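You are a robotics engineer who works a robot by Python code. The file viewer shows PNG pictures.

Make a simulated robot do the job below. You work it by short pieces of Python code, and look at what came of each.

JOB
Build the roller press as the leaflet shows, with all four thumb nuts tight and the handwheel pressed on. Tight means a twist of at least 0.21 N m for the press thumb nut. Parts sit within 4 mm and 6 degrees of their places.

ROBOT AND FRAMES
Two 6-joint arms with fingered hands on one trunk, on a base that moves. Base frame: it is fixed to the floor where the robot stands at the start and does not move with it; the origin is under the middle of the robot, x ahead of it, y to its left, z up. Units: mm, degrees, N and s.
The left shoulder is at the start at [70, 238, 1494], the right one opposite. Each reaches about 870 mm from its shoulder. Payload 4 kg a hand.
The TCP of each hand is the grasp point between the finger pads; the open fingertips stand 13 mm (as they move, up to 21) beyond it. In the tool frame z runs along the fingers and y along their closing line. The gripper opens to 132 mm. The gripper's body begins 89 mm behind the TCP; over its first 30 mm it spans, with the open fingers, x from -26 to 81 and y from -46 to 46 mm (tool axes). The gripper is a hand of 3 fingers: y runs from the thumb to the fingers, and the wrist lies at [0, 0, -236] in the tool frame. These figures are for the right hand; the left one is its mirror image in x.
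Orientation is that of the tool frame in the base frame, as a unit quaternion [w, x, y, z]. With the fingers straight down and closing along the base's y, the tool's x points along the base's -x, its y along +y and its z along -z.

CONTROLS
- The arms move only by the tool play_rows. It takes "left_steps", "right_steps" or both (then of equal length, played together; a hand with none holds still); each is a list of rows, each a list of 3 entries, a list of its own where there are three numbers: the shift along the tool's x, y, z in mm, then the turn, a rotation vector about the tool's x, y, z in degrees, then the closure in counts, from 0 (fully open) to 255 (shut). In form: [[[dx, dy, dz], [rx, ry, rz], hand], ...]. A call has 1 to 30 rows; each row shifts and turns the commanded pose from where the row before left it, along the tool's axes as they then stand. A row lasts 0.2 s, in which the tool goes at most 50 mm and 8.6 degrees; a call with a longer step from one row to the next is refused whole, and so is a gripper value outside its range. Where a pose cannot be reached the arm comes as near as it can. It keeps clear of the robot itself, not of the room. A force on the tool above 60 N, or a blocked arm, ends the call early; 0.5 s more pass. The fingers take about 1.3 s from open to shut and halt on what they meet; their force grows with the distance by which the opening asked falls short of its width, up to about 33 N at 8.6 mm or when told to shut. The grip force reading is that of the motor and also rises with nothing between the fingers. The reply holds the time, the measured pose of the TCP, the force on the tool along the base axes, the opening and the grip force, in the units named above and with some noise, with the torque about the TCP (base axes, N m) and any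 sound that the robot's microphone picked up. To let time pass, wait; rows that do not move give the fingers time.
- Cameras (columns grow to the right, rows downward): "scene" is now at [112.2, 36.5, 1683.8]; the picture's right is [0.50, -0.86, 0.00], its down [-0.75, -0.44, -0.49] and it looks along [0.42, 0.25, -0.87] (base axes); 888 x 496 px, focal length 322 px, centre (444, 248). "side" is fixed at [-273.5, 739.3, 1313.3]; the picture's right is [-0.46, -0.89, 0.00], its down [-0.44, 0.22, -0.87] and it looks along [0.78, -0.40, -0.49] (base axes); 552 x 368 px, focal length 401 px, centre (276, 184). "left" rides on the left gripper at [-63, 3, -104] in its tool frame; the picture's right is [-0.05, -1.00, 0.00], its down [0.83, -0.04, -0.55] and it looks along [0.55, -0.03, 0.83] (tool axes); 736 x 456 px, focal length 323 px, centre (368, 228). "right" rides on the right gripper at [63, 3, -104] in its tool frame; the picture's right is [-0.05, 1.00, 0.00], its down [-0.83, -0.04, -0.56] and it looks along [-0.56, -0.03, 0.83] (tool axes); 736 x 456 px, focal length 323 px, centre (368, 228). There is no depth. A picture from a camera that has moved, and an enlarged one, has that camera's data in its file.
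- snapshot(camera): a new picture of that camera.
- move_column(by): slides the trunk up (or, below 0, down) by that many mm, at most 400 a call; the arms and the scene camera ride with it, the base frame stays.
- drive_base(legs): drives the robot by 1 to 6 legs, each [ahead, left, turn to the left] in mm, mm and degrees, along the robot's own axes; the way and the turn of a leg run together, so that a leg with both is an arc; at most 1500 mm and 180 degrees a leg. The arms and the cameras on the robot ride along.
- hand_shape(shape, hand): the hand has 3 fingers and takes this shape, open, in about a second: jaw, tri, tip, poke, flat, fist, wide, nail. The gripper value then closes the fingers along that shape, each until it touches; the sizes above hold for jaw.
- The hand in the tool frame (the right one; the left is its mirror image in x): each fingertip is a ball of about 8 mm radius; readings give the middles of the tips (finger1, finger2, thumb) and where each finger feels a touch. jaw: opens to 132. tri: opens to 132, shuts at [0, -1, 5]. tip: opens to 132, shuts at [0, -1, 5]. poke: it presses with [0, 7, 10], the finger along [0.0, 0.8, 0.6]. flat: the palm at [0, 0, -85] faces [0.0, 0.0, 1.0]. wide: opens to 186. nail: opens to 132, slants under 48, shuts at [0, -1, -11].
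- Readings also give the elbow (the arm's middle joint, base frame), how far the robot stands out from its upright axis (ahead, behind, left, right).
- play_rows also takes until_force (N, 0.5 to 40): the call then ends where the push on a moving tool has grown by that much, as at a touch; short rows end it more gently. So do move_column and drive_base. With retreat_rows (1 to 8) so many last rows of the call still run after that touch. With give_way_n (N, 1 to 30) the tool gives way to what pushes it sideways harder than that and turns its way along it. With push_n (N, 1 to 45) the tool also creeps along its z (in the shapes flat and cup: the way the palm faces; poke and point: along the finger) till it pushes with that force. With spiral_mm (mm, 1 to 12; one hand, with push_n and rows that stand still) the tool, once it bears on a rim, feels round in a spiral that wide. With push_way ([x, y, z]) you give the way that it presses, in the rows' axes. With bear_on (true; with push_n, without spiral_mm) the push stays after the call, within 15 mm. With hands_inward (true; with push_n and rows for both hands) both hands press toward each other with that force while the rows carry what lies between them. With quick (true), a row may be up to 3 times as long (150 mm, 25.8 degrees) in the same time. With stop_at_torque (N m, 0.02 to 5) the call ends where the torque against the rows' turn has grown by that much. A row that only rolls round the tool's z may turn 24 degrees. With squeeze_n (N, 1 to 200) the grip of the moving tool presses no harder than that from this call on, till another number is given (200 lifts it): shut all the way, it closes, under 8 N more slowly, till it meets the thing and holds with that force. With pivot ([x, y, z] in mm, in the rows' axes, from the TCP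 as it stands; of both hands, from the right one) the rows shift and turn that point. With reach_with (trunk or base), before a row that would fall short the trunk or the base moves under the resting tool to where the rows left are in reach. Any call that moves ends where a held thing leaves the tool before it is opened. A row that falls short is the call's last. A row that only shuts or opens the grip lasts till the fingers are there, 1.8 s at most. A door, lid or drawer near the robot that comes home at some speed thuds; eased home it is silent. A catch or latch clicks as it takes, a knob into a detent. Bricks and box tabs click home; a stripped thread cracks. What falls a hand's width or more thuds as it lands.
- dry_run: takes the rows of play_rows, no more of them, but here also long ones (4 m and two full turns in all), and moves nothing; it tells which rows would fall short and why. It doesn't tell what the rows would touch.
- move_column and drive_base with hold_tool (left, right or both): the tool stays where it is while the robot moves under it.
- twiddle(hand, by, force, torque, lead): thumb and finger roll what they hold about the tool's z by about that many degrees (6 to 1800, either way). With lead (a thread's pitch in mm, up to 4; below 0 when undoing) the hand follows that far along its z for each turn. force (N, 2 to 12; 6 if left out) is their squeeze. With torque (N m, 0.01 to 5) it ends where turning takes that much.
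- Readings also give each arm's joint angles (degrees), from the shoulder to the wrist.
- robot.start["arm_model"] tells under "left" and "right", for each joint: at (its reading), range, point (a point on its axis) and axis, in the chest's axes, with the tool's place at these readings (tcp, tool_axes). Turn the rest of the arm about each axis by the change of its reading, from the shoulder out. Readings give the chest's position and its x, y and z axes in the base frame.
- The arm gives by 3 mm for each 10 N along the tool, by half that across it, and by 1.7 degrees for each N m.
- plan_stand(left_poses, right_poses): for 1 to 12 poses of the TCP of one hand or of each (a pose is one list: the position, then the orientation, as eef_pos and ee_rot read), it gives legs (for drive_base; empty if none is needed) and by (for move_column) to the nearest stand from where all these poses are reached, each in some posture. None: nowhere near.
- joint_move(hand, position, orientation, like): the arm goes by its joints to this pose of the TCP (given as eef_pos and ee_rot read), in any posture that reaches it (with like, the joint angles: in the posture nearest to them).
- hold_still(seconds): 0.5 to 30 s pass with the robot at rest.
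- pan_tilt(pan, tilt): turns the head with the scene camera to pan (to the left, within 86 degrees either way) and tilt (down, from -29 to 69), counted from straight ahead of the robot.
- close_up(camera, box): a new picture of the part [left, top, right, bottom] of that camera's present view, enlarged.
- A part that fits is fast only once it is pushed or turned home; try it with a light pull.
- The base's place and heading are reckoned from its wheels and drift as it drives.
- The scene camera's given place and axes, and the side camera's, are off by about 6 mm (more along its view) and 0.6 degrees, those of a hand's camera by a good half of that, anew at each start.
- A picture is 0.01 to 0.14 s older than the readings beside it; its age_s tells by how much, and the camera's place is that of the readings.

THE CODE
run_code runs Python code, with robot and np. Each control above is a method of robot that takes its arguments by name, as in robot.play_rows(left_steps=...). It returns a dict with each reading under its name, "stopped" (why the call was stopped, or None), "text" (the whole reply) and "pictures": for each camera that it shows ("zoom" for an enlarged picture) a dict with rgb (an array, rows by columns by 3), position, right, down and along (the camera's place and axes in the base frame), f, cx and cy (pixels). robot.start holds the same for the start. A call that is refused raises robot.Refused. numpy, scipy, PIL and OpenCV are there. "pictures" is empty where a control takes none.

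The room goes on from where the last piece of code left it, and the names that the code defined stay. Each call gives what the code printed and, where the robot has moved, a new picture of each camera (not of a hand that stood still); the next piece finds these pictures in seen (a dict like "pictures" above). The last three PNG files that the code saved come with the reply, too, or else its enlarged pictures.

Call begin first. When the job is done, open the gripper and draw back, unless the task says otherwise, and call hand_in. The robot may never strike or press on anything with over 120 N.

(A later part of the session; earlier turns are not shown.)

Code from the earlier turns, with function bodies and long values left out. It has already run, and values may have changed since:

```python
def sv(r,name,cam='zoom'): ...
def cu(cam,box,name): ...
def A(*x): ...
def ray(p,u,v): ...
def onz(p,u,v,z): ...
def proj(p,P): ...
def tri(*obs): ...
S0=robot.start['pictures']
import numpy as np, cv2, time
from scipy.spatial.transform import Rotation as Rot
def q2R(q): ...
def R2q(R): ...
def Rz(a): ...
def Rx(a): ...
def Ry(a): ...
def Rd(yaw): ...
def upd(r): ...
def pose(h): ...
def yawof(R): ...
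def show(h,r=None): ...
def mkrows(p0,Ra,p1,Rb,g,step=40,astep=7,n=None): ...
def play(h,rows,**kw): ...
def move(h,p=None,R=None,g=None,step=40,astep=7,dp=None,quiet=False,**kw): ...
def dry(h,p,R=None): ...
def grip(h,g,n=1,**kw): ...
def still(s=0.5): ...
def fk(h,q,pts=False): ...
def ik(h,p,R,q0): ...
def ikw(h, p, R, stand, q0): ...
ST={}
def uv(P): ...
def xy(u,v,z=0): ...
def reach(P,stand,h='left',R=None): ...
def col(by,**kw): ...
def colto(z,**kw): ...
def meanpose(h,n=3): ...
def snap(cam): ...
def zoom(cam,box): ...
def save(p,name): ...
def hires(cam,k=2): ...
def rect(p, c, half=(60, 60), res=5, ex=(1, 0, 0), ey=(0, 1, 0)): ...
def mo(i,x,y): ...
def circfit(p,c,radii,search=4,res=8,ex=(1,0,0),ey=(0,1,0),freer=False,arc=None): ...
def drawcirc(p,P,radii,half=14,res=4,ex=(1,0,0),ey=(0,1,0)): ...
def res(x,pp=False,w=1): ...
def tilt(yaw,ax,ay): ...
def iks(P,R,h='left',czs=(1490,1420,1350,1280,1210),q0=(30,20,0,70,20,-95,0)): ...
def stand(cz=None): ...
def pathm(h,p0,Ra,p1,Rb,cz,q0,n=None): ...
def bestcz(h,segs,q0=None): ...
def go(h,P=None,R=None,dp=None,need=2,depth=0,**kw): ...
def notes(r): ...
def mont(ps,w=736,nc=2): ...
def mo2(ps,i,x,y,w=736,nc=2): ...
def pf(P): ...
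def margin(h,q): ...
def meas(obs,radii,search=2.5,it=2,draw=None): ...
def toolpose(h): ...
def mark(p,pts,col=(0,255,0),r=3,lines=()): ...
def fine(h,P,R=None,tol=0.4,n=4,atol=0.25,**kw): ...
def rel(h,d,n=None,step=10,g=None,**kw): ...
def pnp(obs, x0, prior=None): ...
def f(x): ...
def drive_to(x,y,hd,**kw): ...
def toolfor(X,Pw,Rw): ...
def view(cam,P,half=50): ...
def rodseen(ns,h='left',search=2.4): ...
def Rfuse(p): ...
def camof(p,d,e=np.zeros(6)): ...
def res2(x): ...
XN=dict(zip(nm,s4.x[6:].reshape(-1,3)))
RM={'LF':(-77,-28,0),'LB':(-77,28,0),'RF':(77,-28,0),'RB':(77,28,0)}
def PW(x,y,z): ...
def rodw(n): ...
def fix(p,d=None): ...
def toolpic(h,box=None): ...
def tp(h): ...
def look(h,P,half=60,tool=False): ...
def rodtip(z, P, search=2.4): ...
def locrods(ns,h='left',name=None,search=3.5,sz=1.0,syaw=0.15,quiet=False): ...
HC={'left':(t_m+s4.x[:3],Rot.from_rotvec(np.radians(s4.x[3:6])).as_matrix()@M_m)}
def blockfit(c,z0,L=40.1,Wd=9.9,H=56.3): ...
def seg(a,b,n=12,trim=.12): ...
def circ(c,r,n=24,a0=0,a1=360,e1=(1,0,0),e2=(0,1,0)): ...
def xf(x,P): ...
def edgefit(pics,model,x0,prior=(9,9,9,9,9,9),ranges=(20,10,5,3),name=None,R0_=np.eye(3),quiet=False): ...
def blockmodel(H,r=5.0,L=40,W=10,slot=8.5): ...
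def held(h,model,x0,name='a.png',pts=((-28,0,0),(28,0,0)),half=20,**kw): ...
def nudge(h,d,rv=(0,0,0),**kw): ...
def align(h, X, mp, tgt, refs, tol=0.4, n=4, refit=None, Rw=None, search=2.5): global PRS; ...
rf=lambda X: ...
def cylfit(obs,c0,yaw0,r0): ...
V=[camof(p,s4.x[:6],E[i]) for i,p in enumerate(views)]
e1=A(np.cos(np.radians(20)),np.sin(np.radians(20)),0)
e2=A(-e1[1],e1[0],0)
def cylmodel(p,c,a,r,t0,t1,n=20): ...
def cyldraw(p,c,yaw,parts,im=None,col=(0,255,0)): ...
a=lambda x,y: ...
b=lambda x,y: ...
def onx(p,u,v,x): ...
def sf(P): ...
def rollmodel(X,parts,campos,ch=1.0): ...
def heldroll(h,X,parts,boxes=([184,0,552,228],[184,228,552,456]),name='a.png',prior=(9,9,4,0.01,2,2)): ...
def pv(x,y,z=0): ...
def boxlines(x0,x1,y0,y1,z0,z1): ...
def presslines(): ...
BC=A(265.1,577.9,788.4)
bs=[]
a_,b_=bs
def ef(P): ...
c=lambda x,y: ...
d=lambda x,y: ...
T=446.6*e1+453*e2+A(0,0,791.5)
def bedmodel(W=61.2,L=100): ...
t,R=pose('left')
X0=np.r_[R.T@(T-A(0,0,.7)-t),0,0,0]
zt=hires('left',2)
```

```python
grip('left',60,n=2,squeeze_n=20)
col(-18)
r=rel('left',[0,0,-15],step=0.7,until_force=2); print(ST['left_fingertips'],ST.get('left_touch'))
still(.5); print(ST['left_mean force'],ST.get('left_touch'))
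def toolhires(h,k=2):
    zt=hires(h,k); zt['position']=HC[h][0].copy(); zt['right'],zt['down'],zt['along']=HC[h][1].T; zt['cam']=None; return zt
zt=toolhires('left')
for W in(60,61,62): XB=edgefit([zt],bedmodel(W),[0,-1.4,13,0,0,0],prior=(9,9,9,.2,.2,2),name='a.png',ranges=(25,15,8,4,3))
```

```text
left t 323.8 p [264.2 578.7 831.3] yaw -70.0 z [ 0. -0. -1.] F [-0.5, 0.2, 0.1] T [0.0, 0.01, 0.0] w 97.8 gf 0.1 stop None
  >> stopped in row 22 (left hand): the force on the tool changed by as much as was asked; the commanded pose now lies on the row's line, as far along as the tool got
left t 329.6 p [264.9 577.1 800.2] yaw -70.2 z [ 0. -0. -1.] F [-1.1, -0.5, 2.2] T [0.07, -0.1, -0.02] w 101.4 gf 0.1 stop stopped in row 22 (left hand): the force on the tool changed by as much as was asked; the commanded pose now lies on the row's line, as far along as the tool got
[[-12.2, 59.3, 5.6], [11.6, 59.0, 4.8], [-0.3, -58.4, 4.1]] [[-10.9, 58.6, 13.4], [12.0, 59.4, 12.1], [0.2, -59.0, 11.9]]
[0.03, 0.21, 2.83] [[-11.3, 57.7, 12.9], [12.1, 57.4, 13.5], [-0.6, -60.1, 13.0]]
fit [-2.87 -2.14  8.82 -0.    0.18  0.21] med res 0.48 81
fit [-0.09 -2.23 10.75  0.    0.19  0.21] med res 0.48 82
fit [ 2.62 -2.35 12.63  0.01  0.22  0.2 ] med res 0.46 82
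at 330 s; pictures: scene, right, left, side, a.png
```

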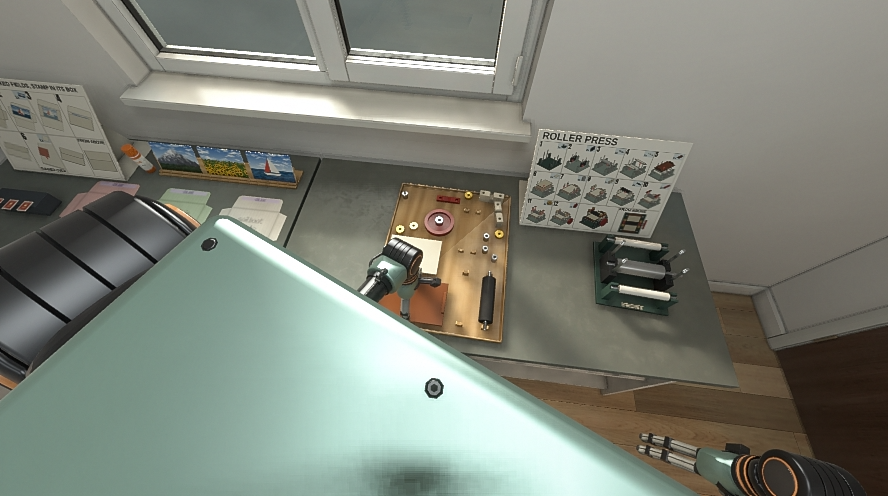

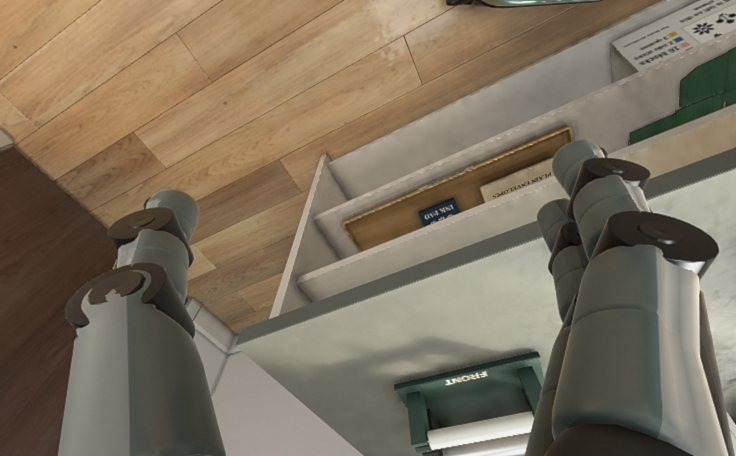

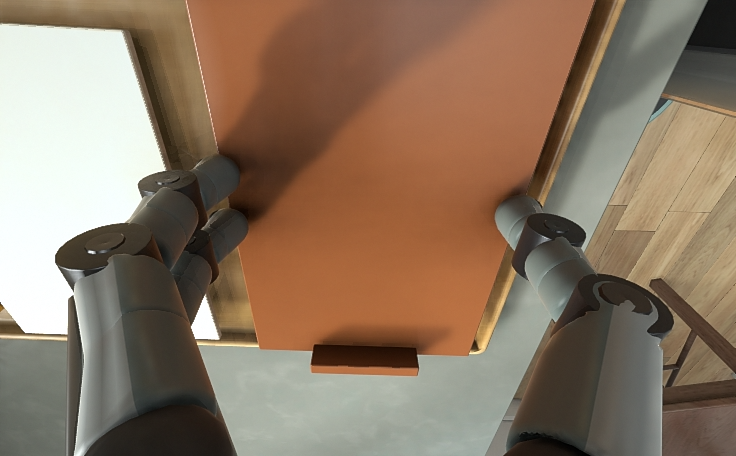

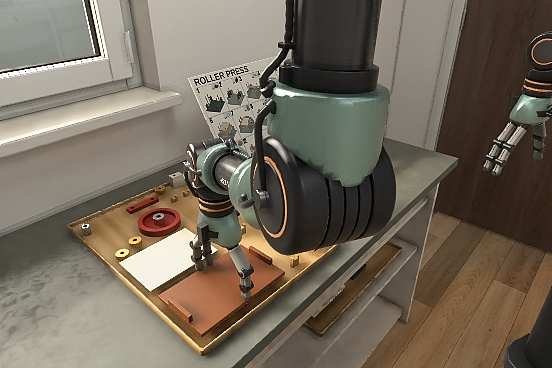

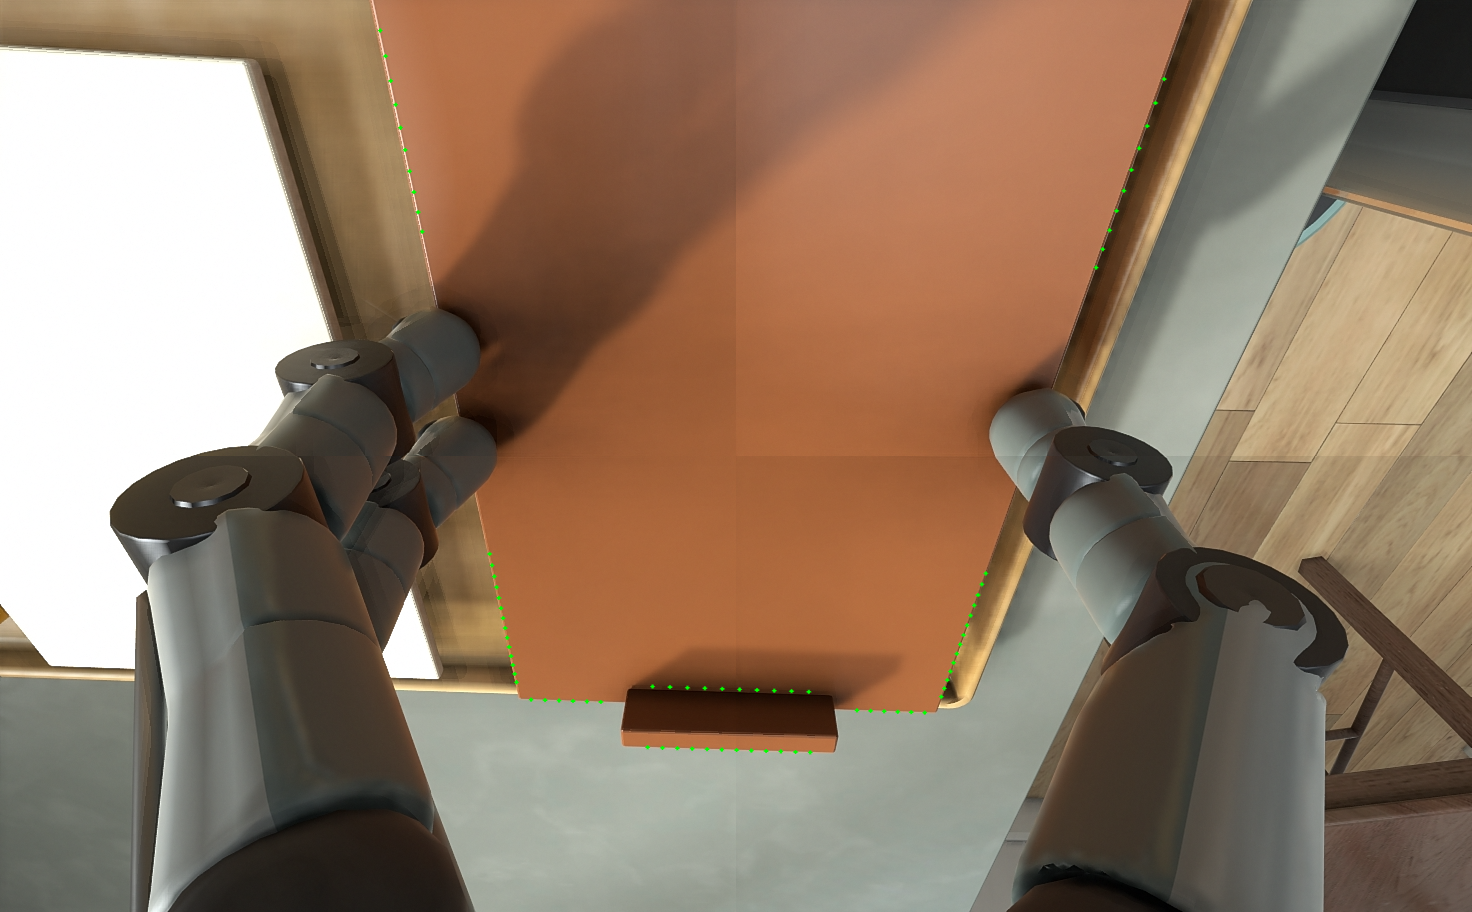

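```python
t,R=pose('left')
nudge('left',A(0,0,5)); grip('left',0,n=2)
nudge('left',R@A(2,-1.6,0))
BEDW=62
XB=edgefit([toolhires('left')],bedmodel(62),[0,-.7,17.7,0,0,0],prior=(9,9,9,.2,.2,2),ranges=(25,15,8,4,3))
r=rel('left',[0,0,-(XB[2]-0.5)],step=1.5,until_force=2.5)
XB=edgefit([toolhires('left')],bedmodel(62),[0,-.7,.7,0,0,0],prior=(9,9,9,.2,.2,2),ranges=(25,15,8,4,3),name='a.png')
save(view('side',pose('left')[0],70),'b.png')
```

```text
left t 332.1 p [265.  578.1 806.6] yaw -70.2 z [ 0. -0. -1.] F [-0.1, 0.7, 1.0] T [-0.01, 0.03, 0.02] w 131.2 gf 0.3 stop None
fit [ 0.84 -0.41 18.18 -0.01  0.44  0.1 ] med res 0.46 82
left t 335.4 p [262.3 580.3 788.5] yaw -70.2 z [-0. -0. -1.] F [-0.7, 0.8, 0.8] T [-0.02, 0.05, -0.04] w 131.3 gf 0.1 stop None
fit [-0.11 -0.27 -0.41 -0.05 -0.01  0.09] med res 0.47 82
at 335 s; pictures: scene, left, side, a.png, b.png
```

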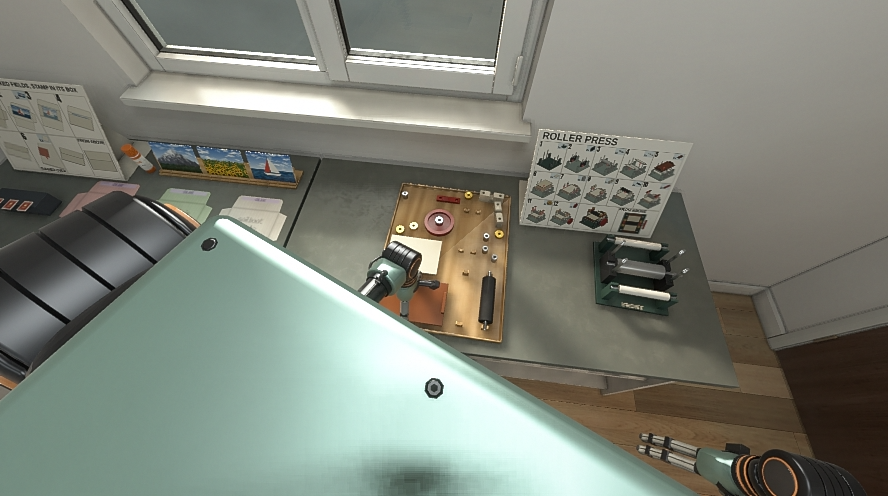

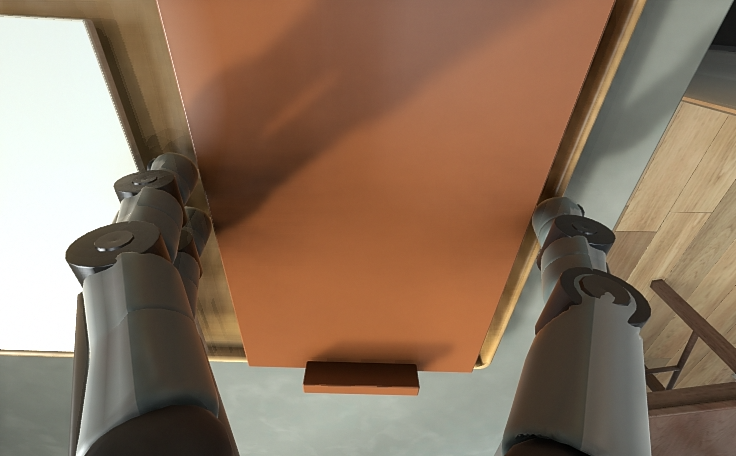

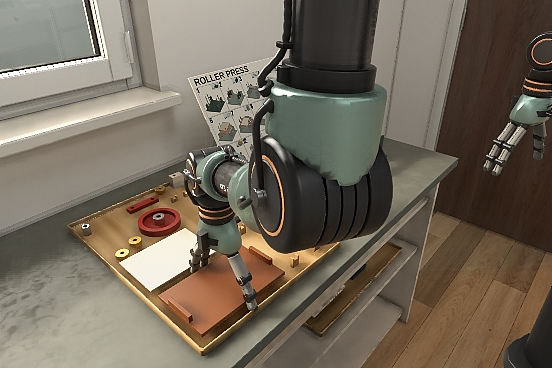

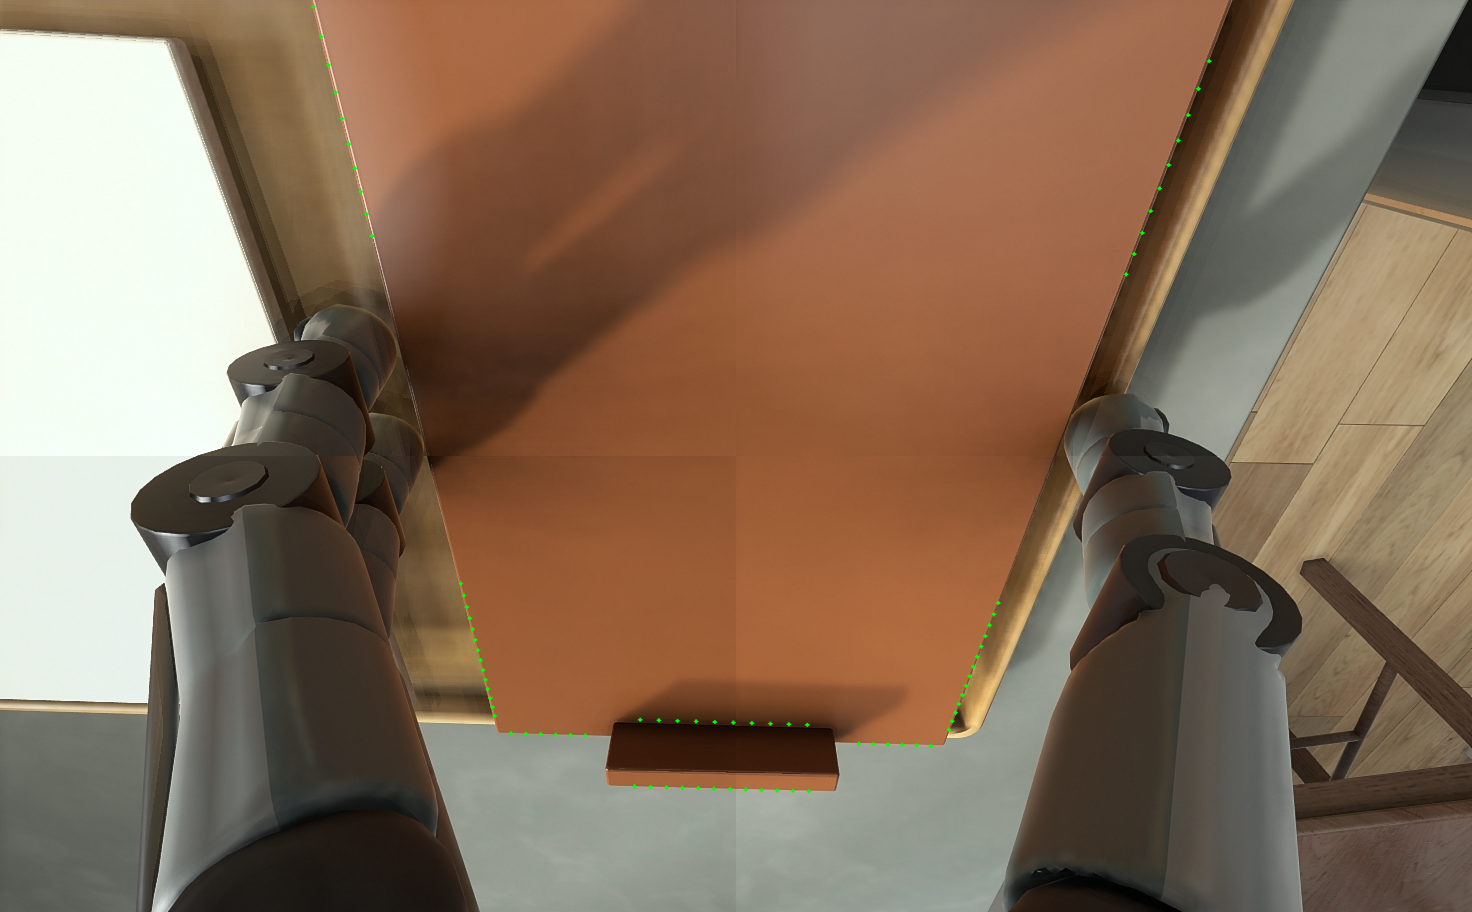

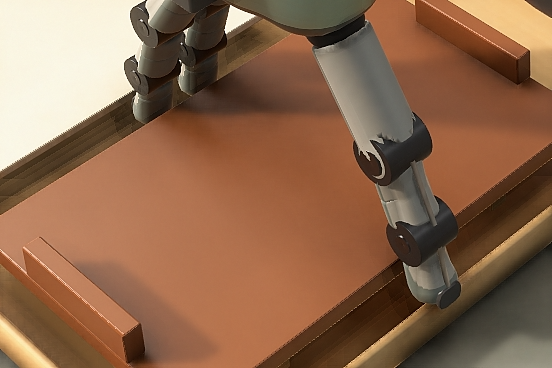

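```python
grip('left',255,squeeze_n=22); print(ST['left_touch'],ST['left_fingertips'])
col(8); still(1); show('left'); print(ST['left_mean force'],ST['left_touch'])
bf=lambda X,name=None: edgefit([toolhires('left')],bedmodel(62),X,prior=(9,9,9,3,3,3),ranges=(15,8,4,3),name=name)
XB=bf(XB); still(5); XB=bf(XB); print(ST['left_touch'])
save(view('side',pose('left')[0],90),'b.png')
```

```text
left t 336.6 p [262.1 580.1 788.8] yaw -70.2 z [-0.   -0.01 -1.  ] F [-1.0, -0.1, 1.5] T [-0.08, 0.13, 0.0] w 121.8 gf 22.0 stop None
[[-12.5, 62.5, 3.9], [12.8, 61.3, 4.8], [0.2, -63.7, 2.5]] [[-11.6, 67.1, 5.7], [11.8, 66.8, 5.7], [-0.5, -69.3, 4.9]]
left t 338.5 p [264.1 579.7 794.5] yaw -70.2 z [ 0. -0. -1.] F [-0.5, -0.2, -3.3] T [-0.01, 0.01, 0.0] w 120.7 gf 22.0 stop None
[0.03, -0.15, -2.61] [[-11.9, 61.5, 4.9], [12.1, 61.6, 4.3], [-0.1, -63.2, 1.7]]
fit [-0.55 -0.34  0.03 -0.51  0.19 -0.03] med res 0.45 81
fit [-0.54 -0.54  0.17 -0.49  0.13 -0.03] med res 0.46 82
[[-11.6, 62.2, 3.5], [12.6, 62.9, 4.0], [0.4, -63.5, 1.9]]
at 343 s; pictures: scene, right, left, side, b.png
```

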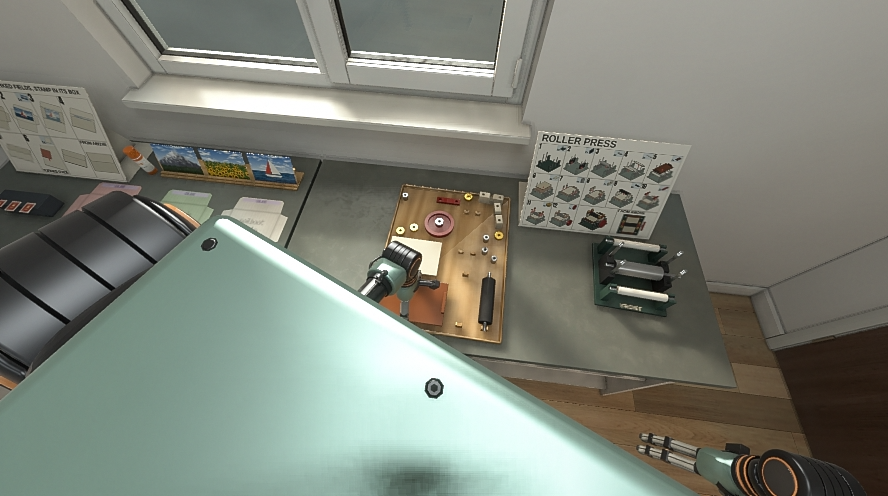

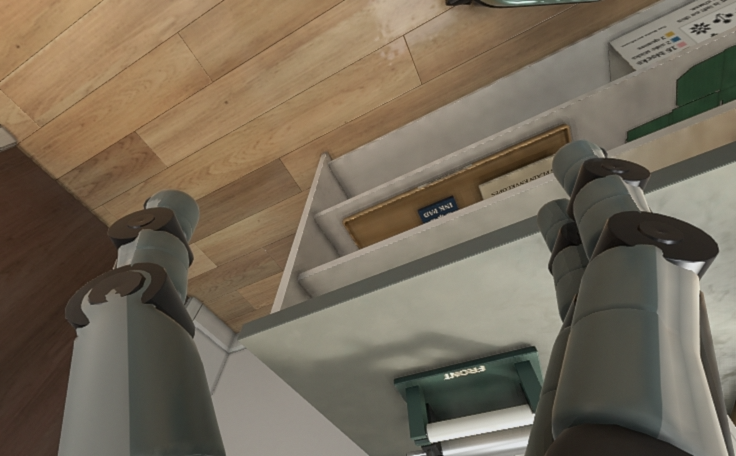

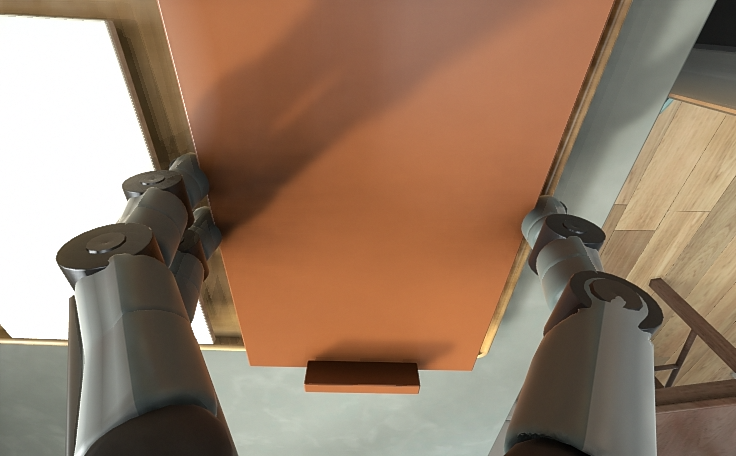

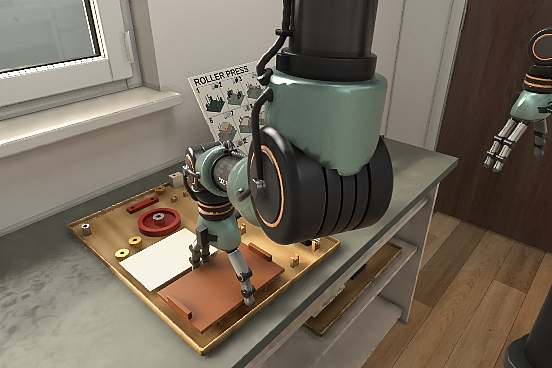

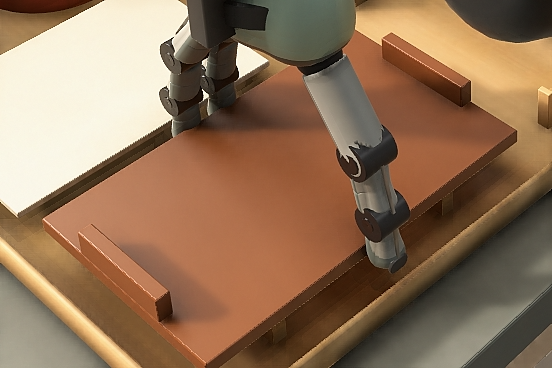

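```python
col(55)
go('left',[313,715,870],Rd(222),step=20,astep=4)
XB=bf(XB)
drive_to(33,45,-25); show('left')
XB=bf(XB); print(ST['left_touch'])
```

```text
>> right hand out of reach, approached as far as the arm can: row 1
left t 348.4 p [312.2 715.9 869. ] yaw -138.1 z [-0.  0. -1.] F [-0.3, -0.1, -2.1] T [0.02, 0.03, -0.02] w 121.0 gf 22.1 stop None
fit [ 0.06 -0.73  0.12 -0.48 -0.18 -0.06] med res 0.15 82
base [32.1, 38.9, -24.5] None
left t 351.9 p [549.1 250.  870.5] yaw -160.5 z [-0.  0. -1.] F [-0.3, -0.1, -2.8] T [-0.04, -0.03, 0.04] w 119.3 gf 21.7 stop None
fit [-0.86 -1.78 -0.45 -0.16  0.01  0.17] med res 0.19 81
[[-12.4, 60.9, 3.3], [11.5, 61.3, 4.3], [0.0, -63.5, 1.2]]
at 352 s; pictures: scene, right, left, side, 833_zoom.png, 834_zoom.png, 835_zoom.png
```

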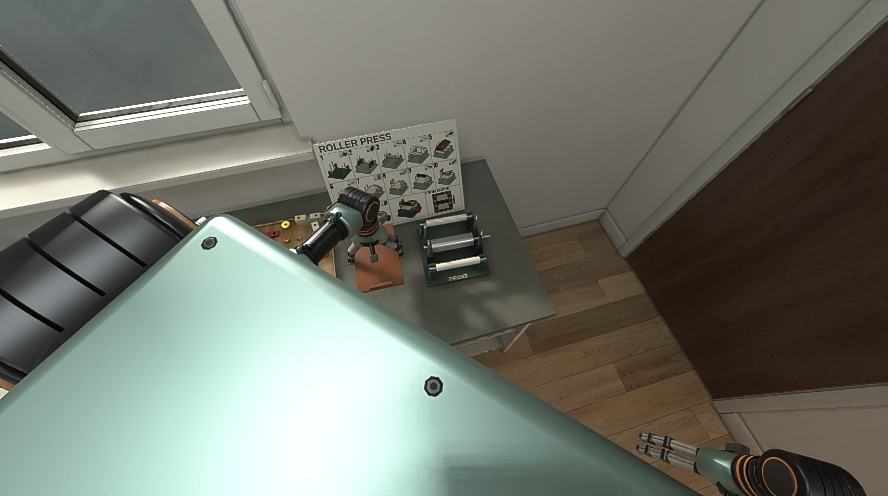

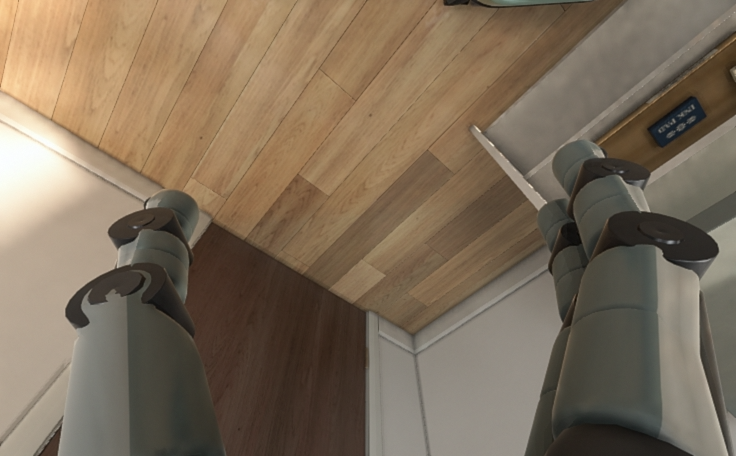

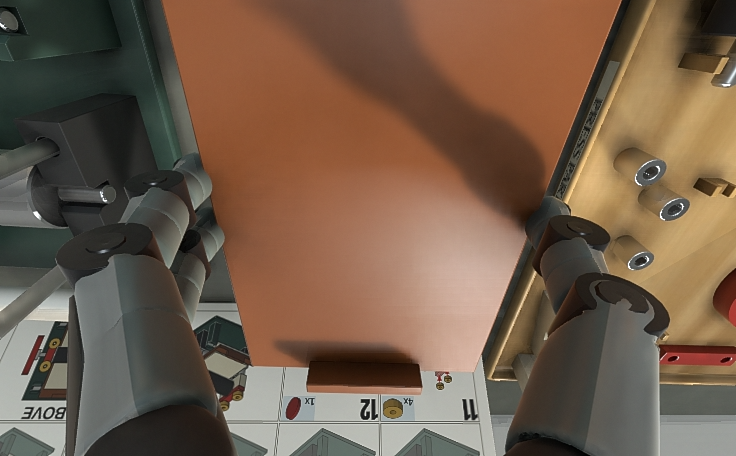

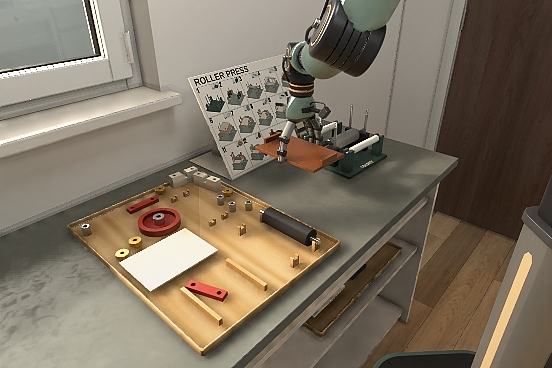

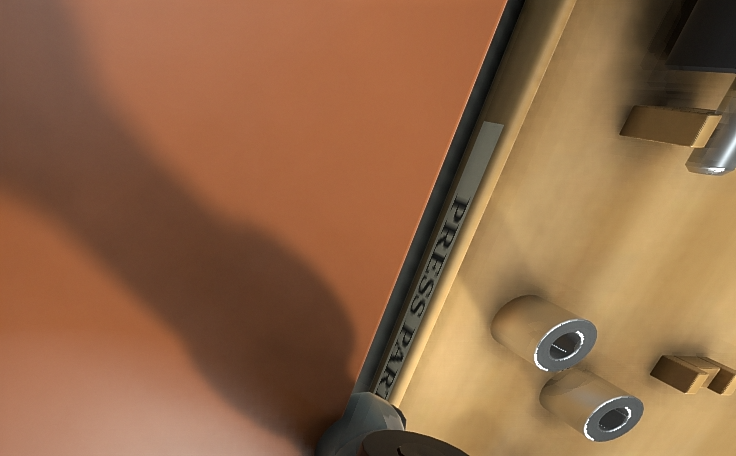

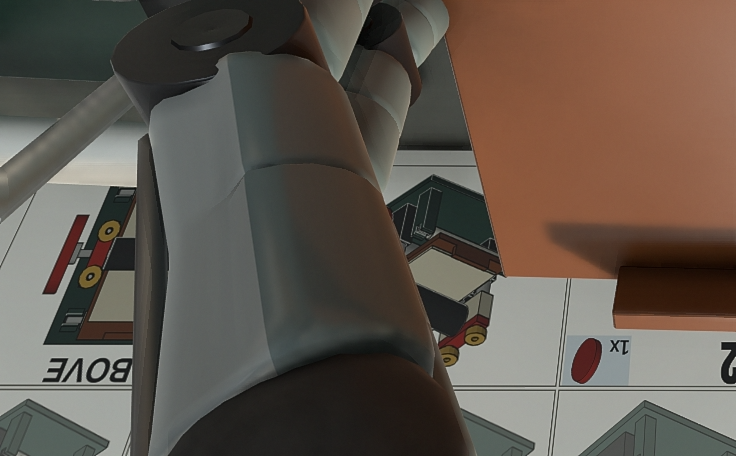

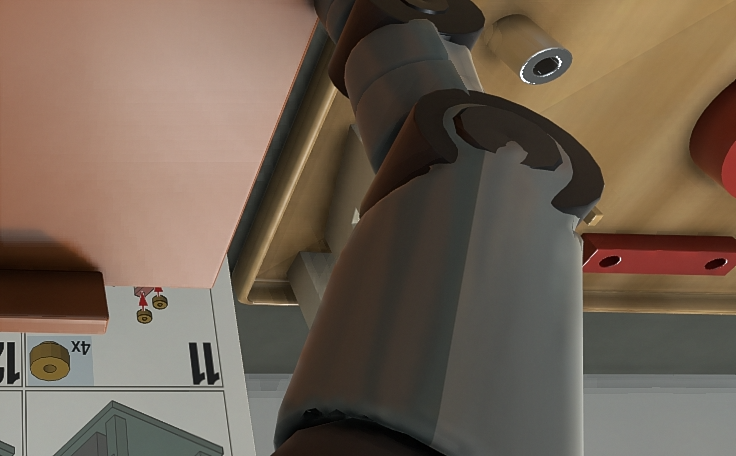

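```python
print(ST['left_fingertips'])
save(view('side',pose('left')[0],50),'c.png')
go('left',[560,240,945],Rd(198.2),step=20)
go('left',PW(-45,28,945),Rd(198.2),step=20)
PRS=locrods(['RF','RB'],name='b.png',search=7,syaw=.3,sz=2)
XB=bf(XB); print(ST['left_touch'])
```

```text
[[-12.5, 66.4, 6.6], [12.2, 65.8, 5.9], [-0.5, -70.3, 4.0]]
left t 353.8 p [562.4 239.1 945.2] yaw -161.9 z [ 0. -0. -1.] F [0.2, 0.3, -2.6] T [0.0, -0.01, 0.0] w 119.3 gf 21.8 stop None
left t 356.1 p [657.1  92.9 945.3] yaw -161.9 z [-0. -0. -1.] F [1.2, 0.3, -2.2] T [0.0, 0.01, -0.01] w 118.9 gf 21.8 stop None
press [642.5   41.65 908.25  17.86] shift [-4.3  -1.71  0.82 -0.43] res [-0.3  0.2  0.4 -0.2  0.4 -1.4]
fit [-0.32 -1.68 -0.33 -0.11 -0.07 -0.07] med res 0.47 82
[[-11.5, 60.2, 4.2], [12.7, 60.7, 4.4], [-0.4, -64.5, 1.1]]
at 356 s; pictures: scene, left, side, c.png, b.png
```

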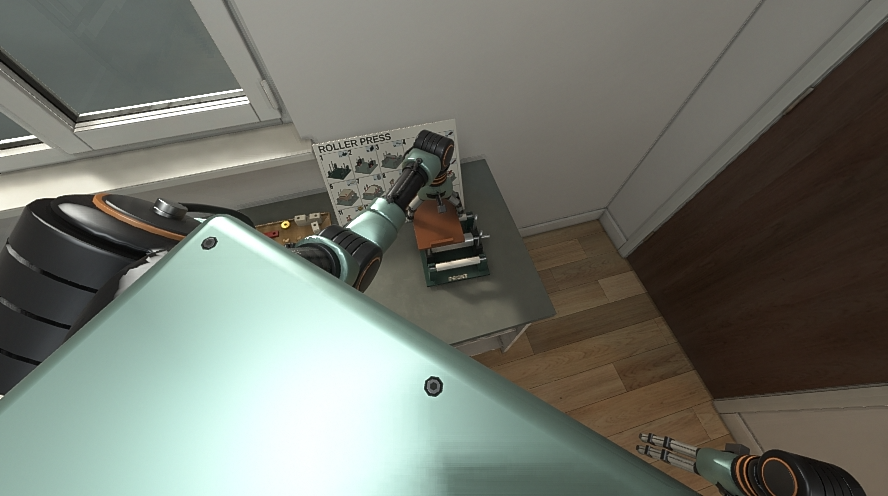

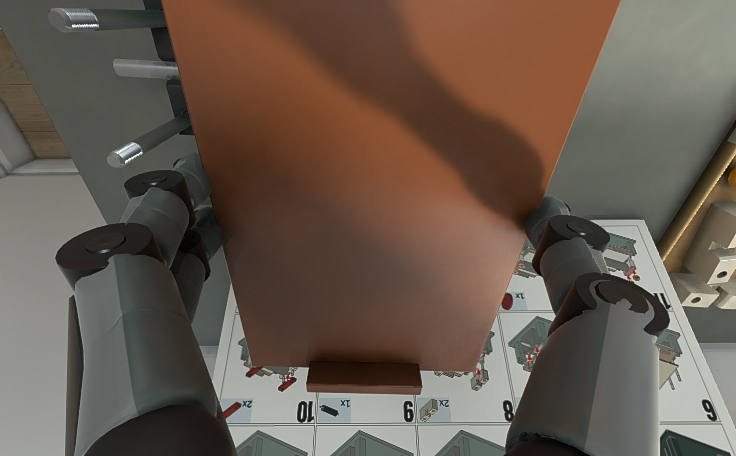

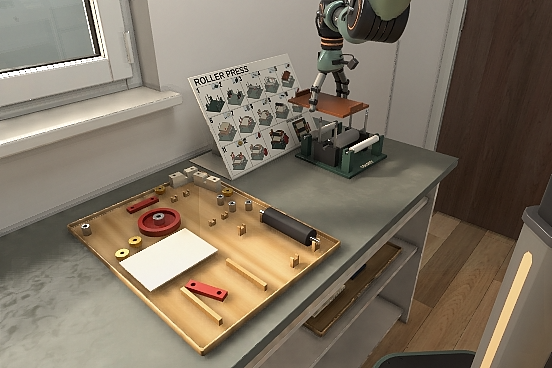

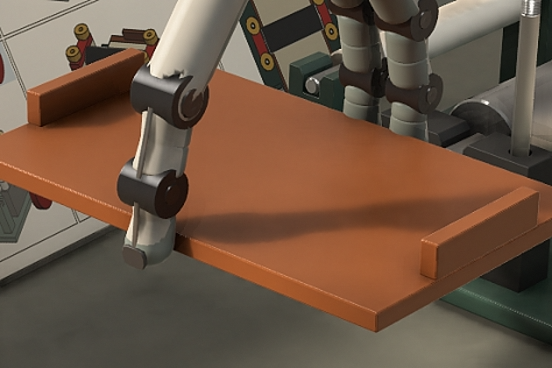

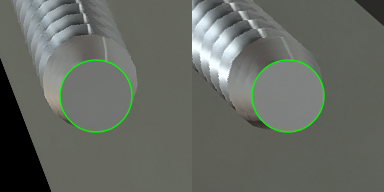

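```python
PRS=locrods(['RF','RB'],search=2,syaw=1,sz=2)
PT,RT=toolfor(XB,PW(0,0,940),Rd(PRS[3]+180)); go('left',PT,RT,step=15); col(-13); fine('left',PT-A(0,0,13),RT,tol=.7,n=2)
PRS=locrods(['LF','RF'],search=3,syaw=1,sz=2,name='b.png')
XB=bf(XB,'a.png'); t,R=pose('left'); print('centre off',Rz(90-PRS[3])@(t+R@XB[:3]-PW(0,0,848.5)), yawof(R@Rot.from_rotvec(np.radians(XB[3:])).as_matrix())+180-PRS[3],'tcp',Rz(90-PRS[3])@(t-PW(0,0,848.5)))
```

```text
press [642.59  41.7  908.28  17.8 ] shift [ 0.09  0.05  0.04 -0.07] res [-0.   0.   0.  -0.   0.  -0.1]
left t 357.9 p [643.8  42.7 937.8] yaw -161.8 z [ 0.    0.01 -1.  ] F [-0.9, 0.1, -3.0] T [0.0, -0.01, -0.01] w 118.9 gf 21.8 stop None
left fine 2 at [644.2  38.1 927.2] err [ 0.79 -2.1   1.45] aerr 0.27 F [-0.1, 1.0, -2.1]
press [643.85  40.5  909.37  17.93] shift [ 1.25 -1.2   1.09  0.14] res [-0.  -0.   0.  -0.   0.5  0.1]
fit [ 0.13 -1.86 -0.27 -0.38 -0.1  -0.06] med res 0.11 82
centre off [ 0.53 -0.27 78.79] -0.27133783292732616 tcp [ 2.39 -0.4  78.53]
at 360 s; pictures: scene, right, left, side, b.png, a.png
```

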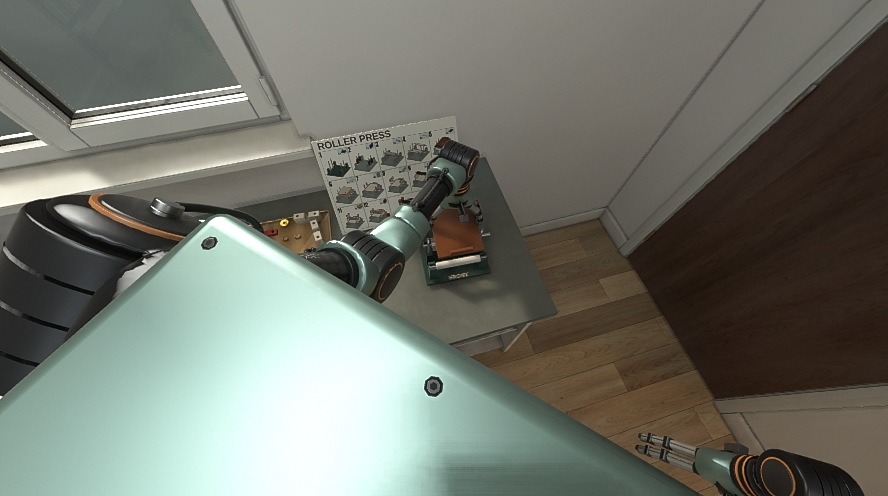

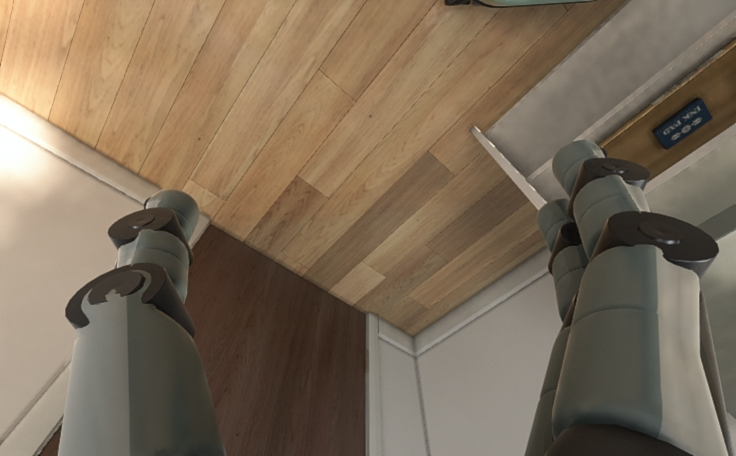

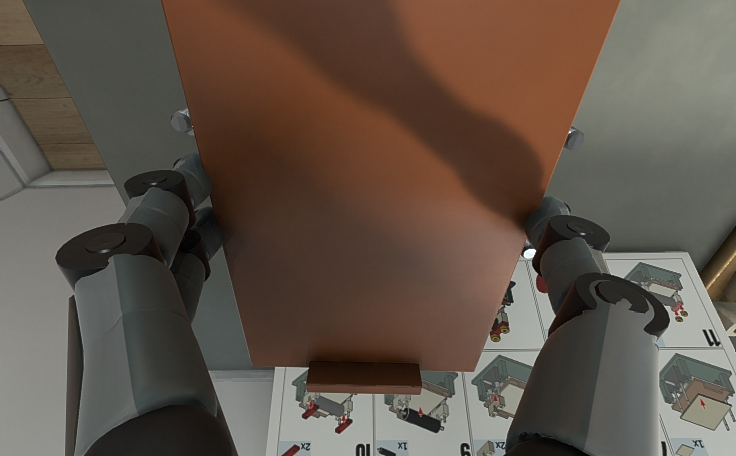

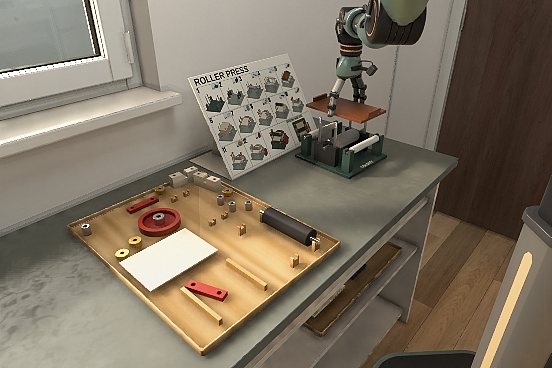

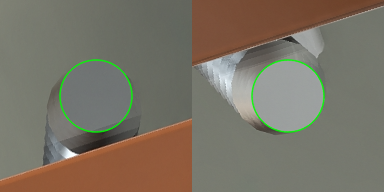

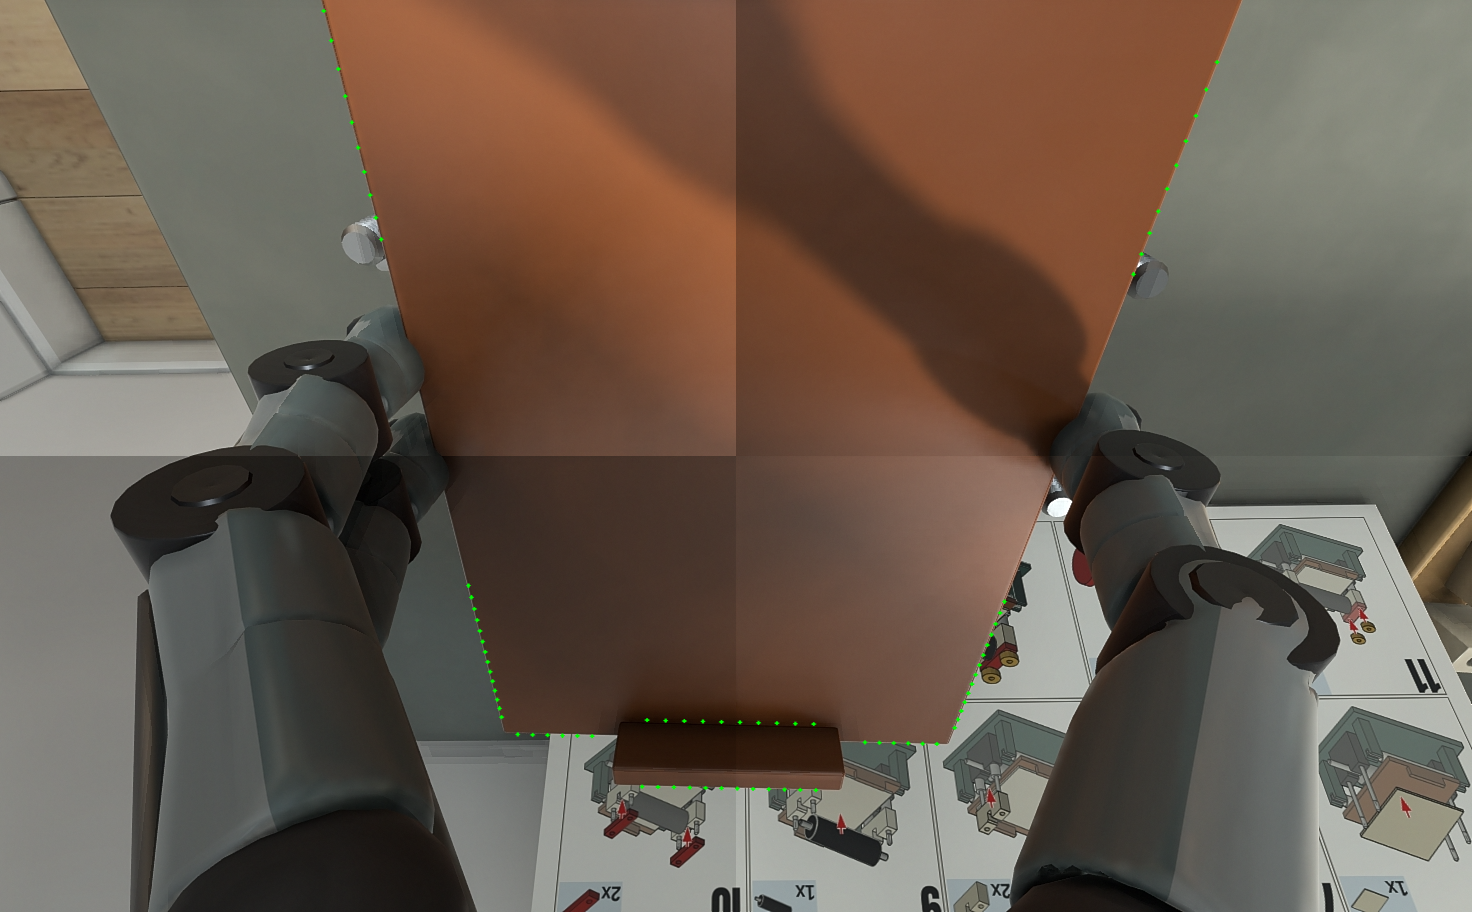

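```python
r=col(-68,until_force=3); show('left')
if not r['stopped']:
    r=rel('left',[0,0,-14],step=1,until_force=3)
still(1); print(ST['left_mean force'],ST['left_touch'],ST['left_fingertips'])
XB=bf(XB); t,R=pose('left'); print('centre off',Rz(90-PRS[3])@(t+R@XB[:3]-PW(0,0,848.5)))
save(view('side',PW(0,0,845),85),'a.png'); save(view('scene',PW(0,0,845),90),'b.png')
```

```text
left t 364.3 p [643.4  40.  859. ] yaw -162.4 z [ 0.  0. -1.] F [-0.1, 1.0, -1.6] T [-0.01, 0.01, -0.02] w 118.8 gf 22.2 stop None
  >> stopped in row 12 (left hand): the force on the tool changed by as much as was asked; the commanded pose now lies on the row's line, as far along as the tool got
left t 367.3 p [643.6  39.7 849.8] yaw -162.4 z [ 0.    0.01 -1.  ] F [-0.8, 0.8, -1.8] T [0.04, 0.03, 0.04] w 118.8 gf 22.1 stop stopped in row 12 (left hand): the force on the tool changed by as much as was asked; the commanded pose now lies on the row's line, as far along as the tool got
[-0.47, 1.26, -1.03] [[-12.1, 61.4, 3.7], [11.9, 60.7, 3.9], [0.3, -63.9, 2.8]] [[-12.5, 66.4, 6.6], [12.2, 65.8, 5.9], [-0.5, -70.3, 4.0]]
fit [-0.54 -1.44 -0.41 -0.18 -0.1   0.05] med res 0.58 81
centre off [-0.13 -3.32  0.55]
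at 368 s; pictures: scene, right, left, side, a.png, b.png
```

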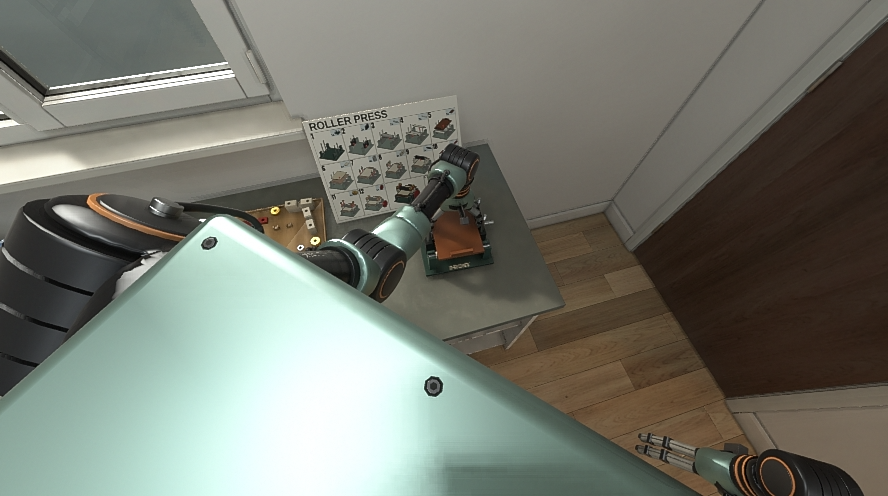

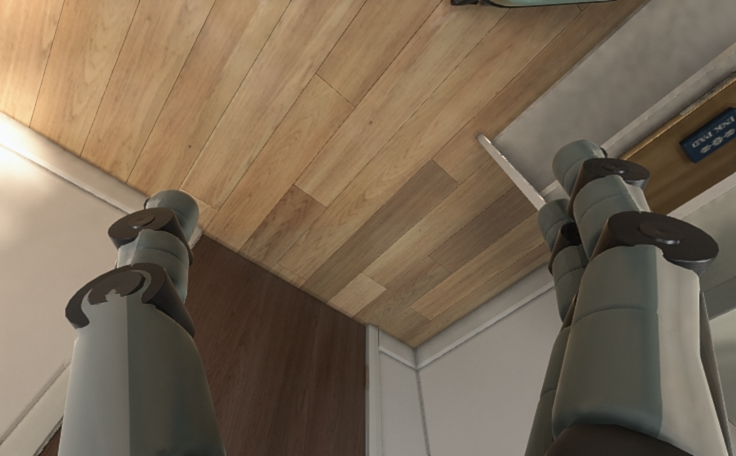

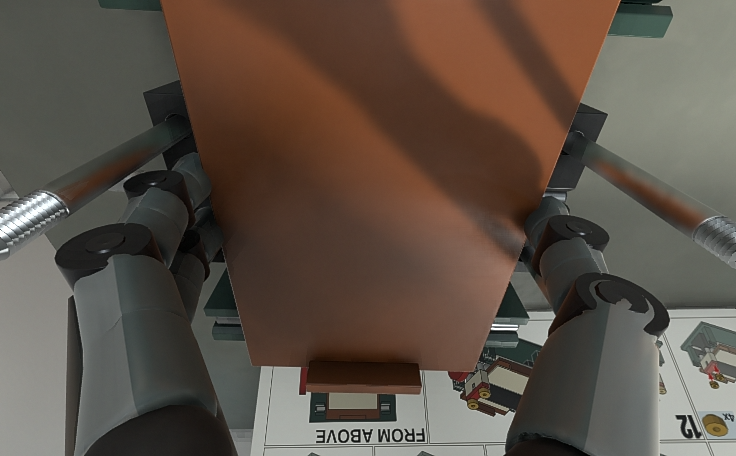

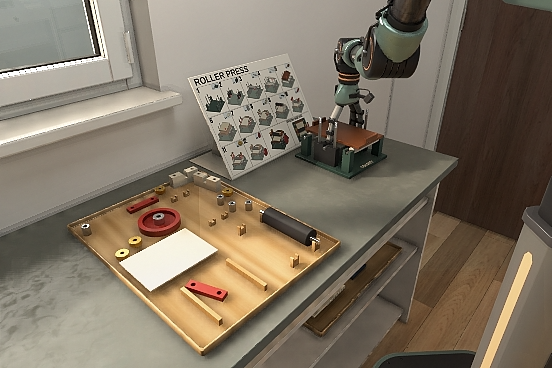

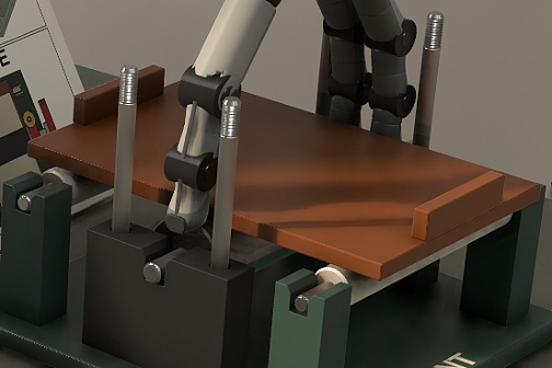

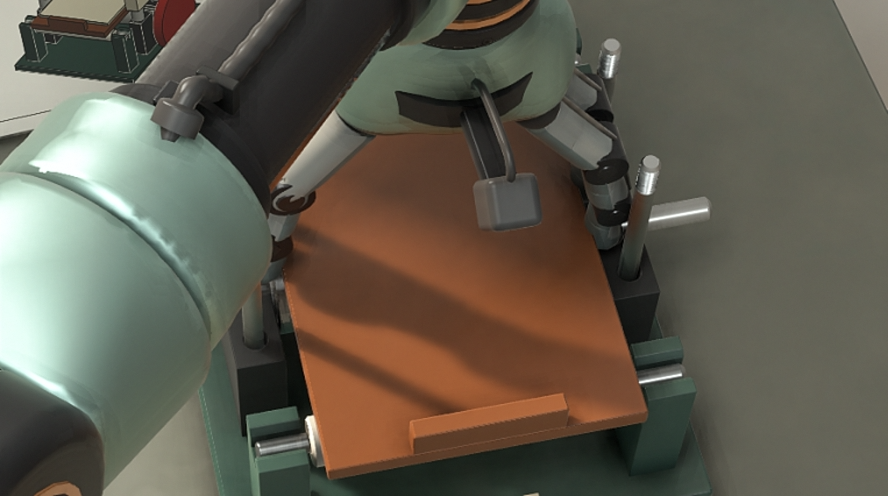

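```python
z=fix(hires('left',2)); save(mark(z,[],lines=presslines()),'a.png')
# rod centre lines from their two edges
def rodline(z,n,z0,z1,off=(0,0),N=14):
    c=PW(RM[n][0]+off[0],RM[n][1]+off[1],z0); o=z['position']-c; o[2]=0; D=np.linalg.norm(o); u=o/D; w=np.cross([0,0,1],u); ca=4/D; sa=np.sqrt(1-ca*ca)
    return [seg(c+4*(ca*u+s*sa*w),c+4*(ca*u+s*sa*w)+A(0,0,z1-z0),N,0) for s in(-1,1)]
x=edgefit([z],rodline(z,'LF',850,885)+rodline(z,'RF',850,885),np.zeros(6),prior=(9,9,.01,.001,.001,.001),ranges=(14,8,4,3),name='b.png'); print(Rz(90-PRS[3])@x[:3])
```

```text
fit [-1.65  0.58  0.    0.   -0.    0.  ] med res 0.50 56
[-1.06 -1.39  0.  ]
at 368 s; pictures: a.png, b.png
```

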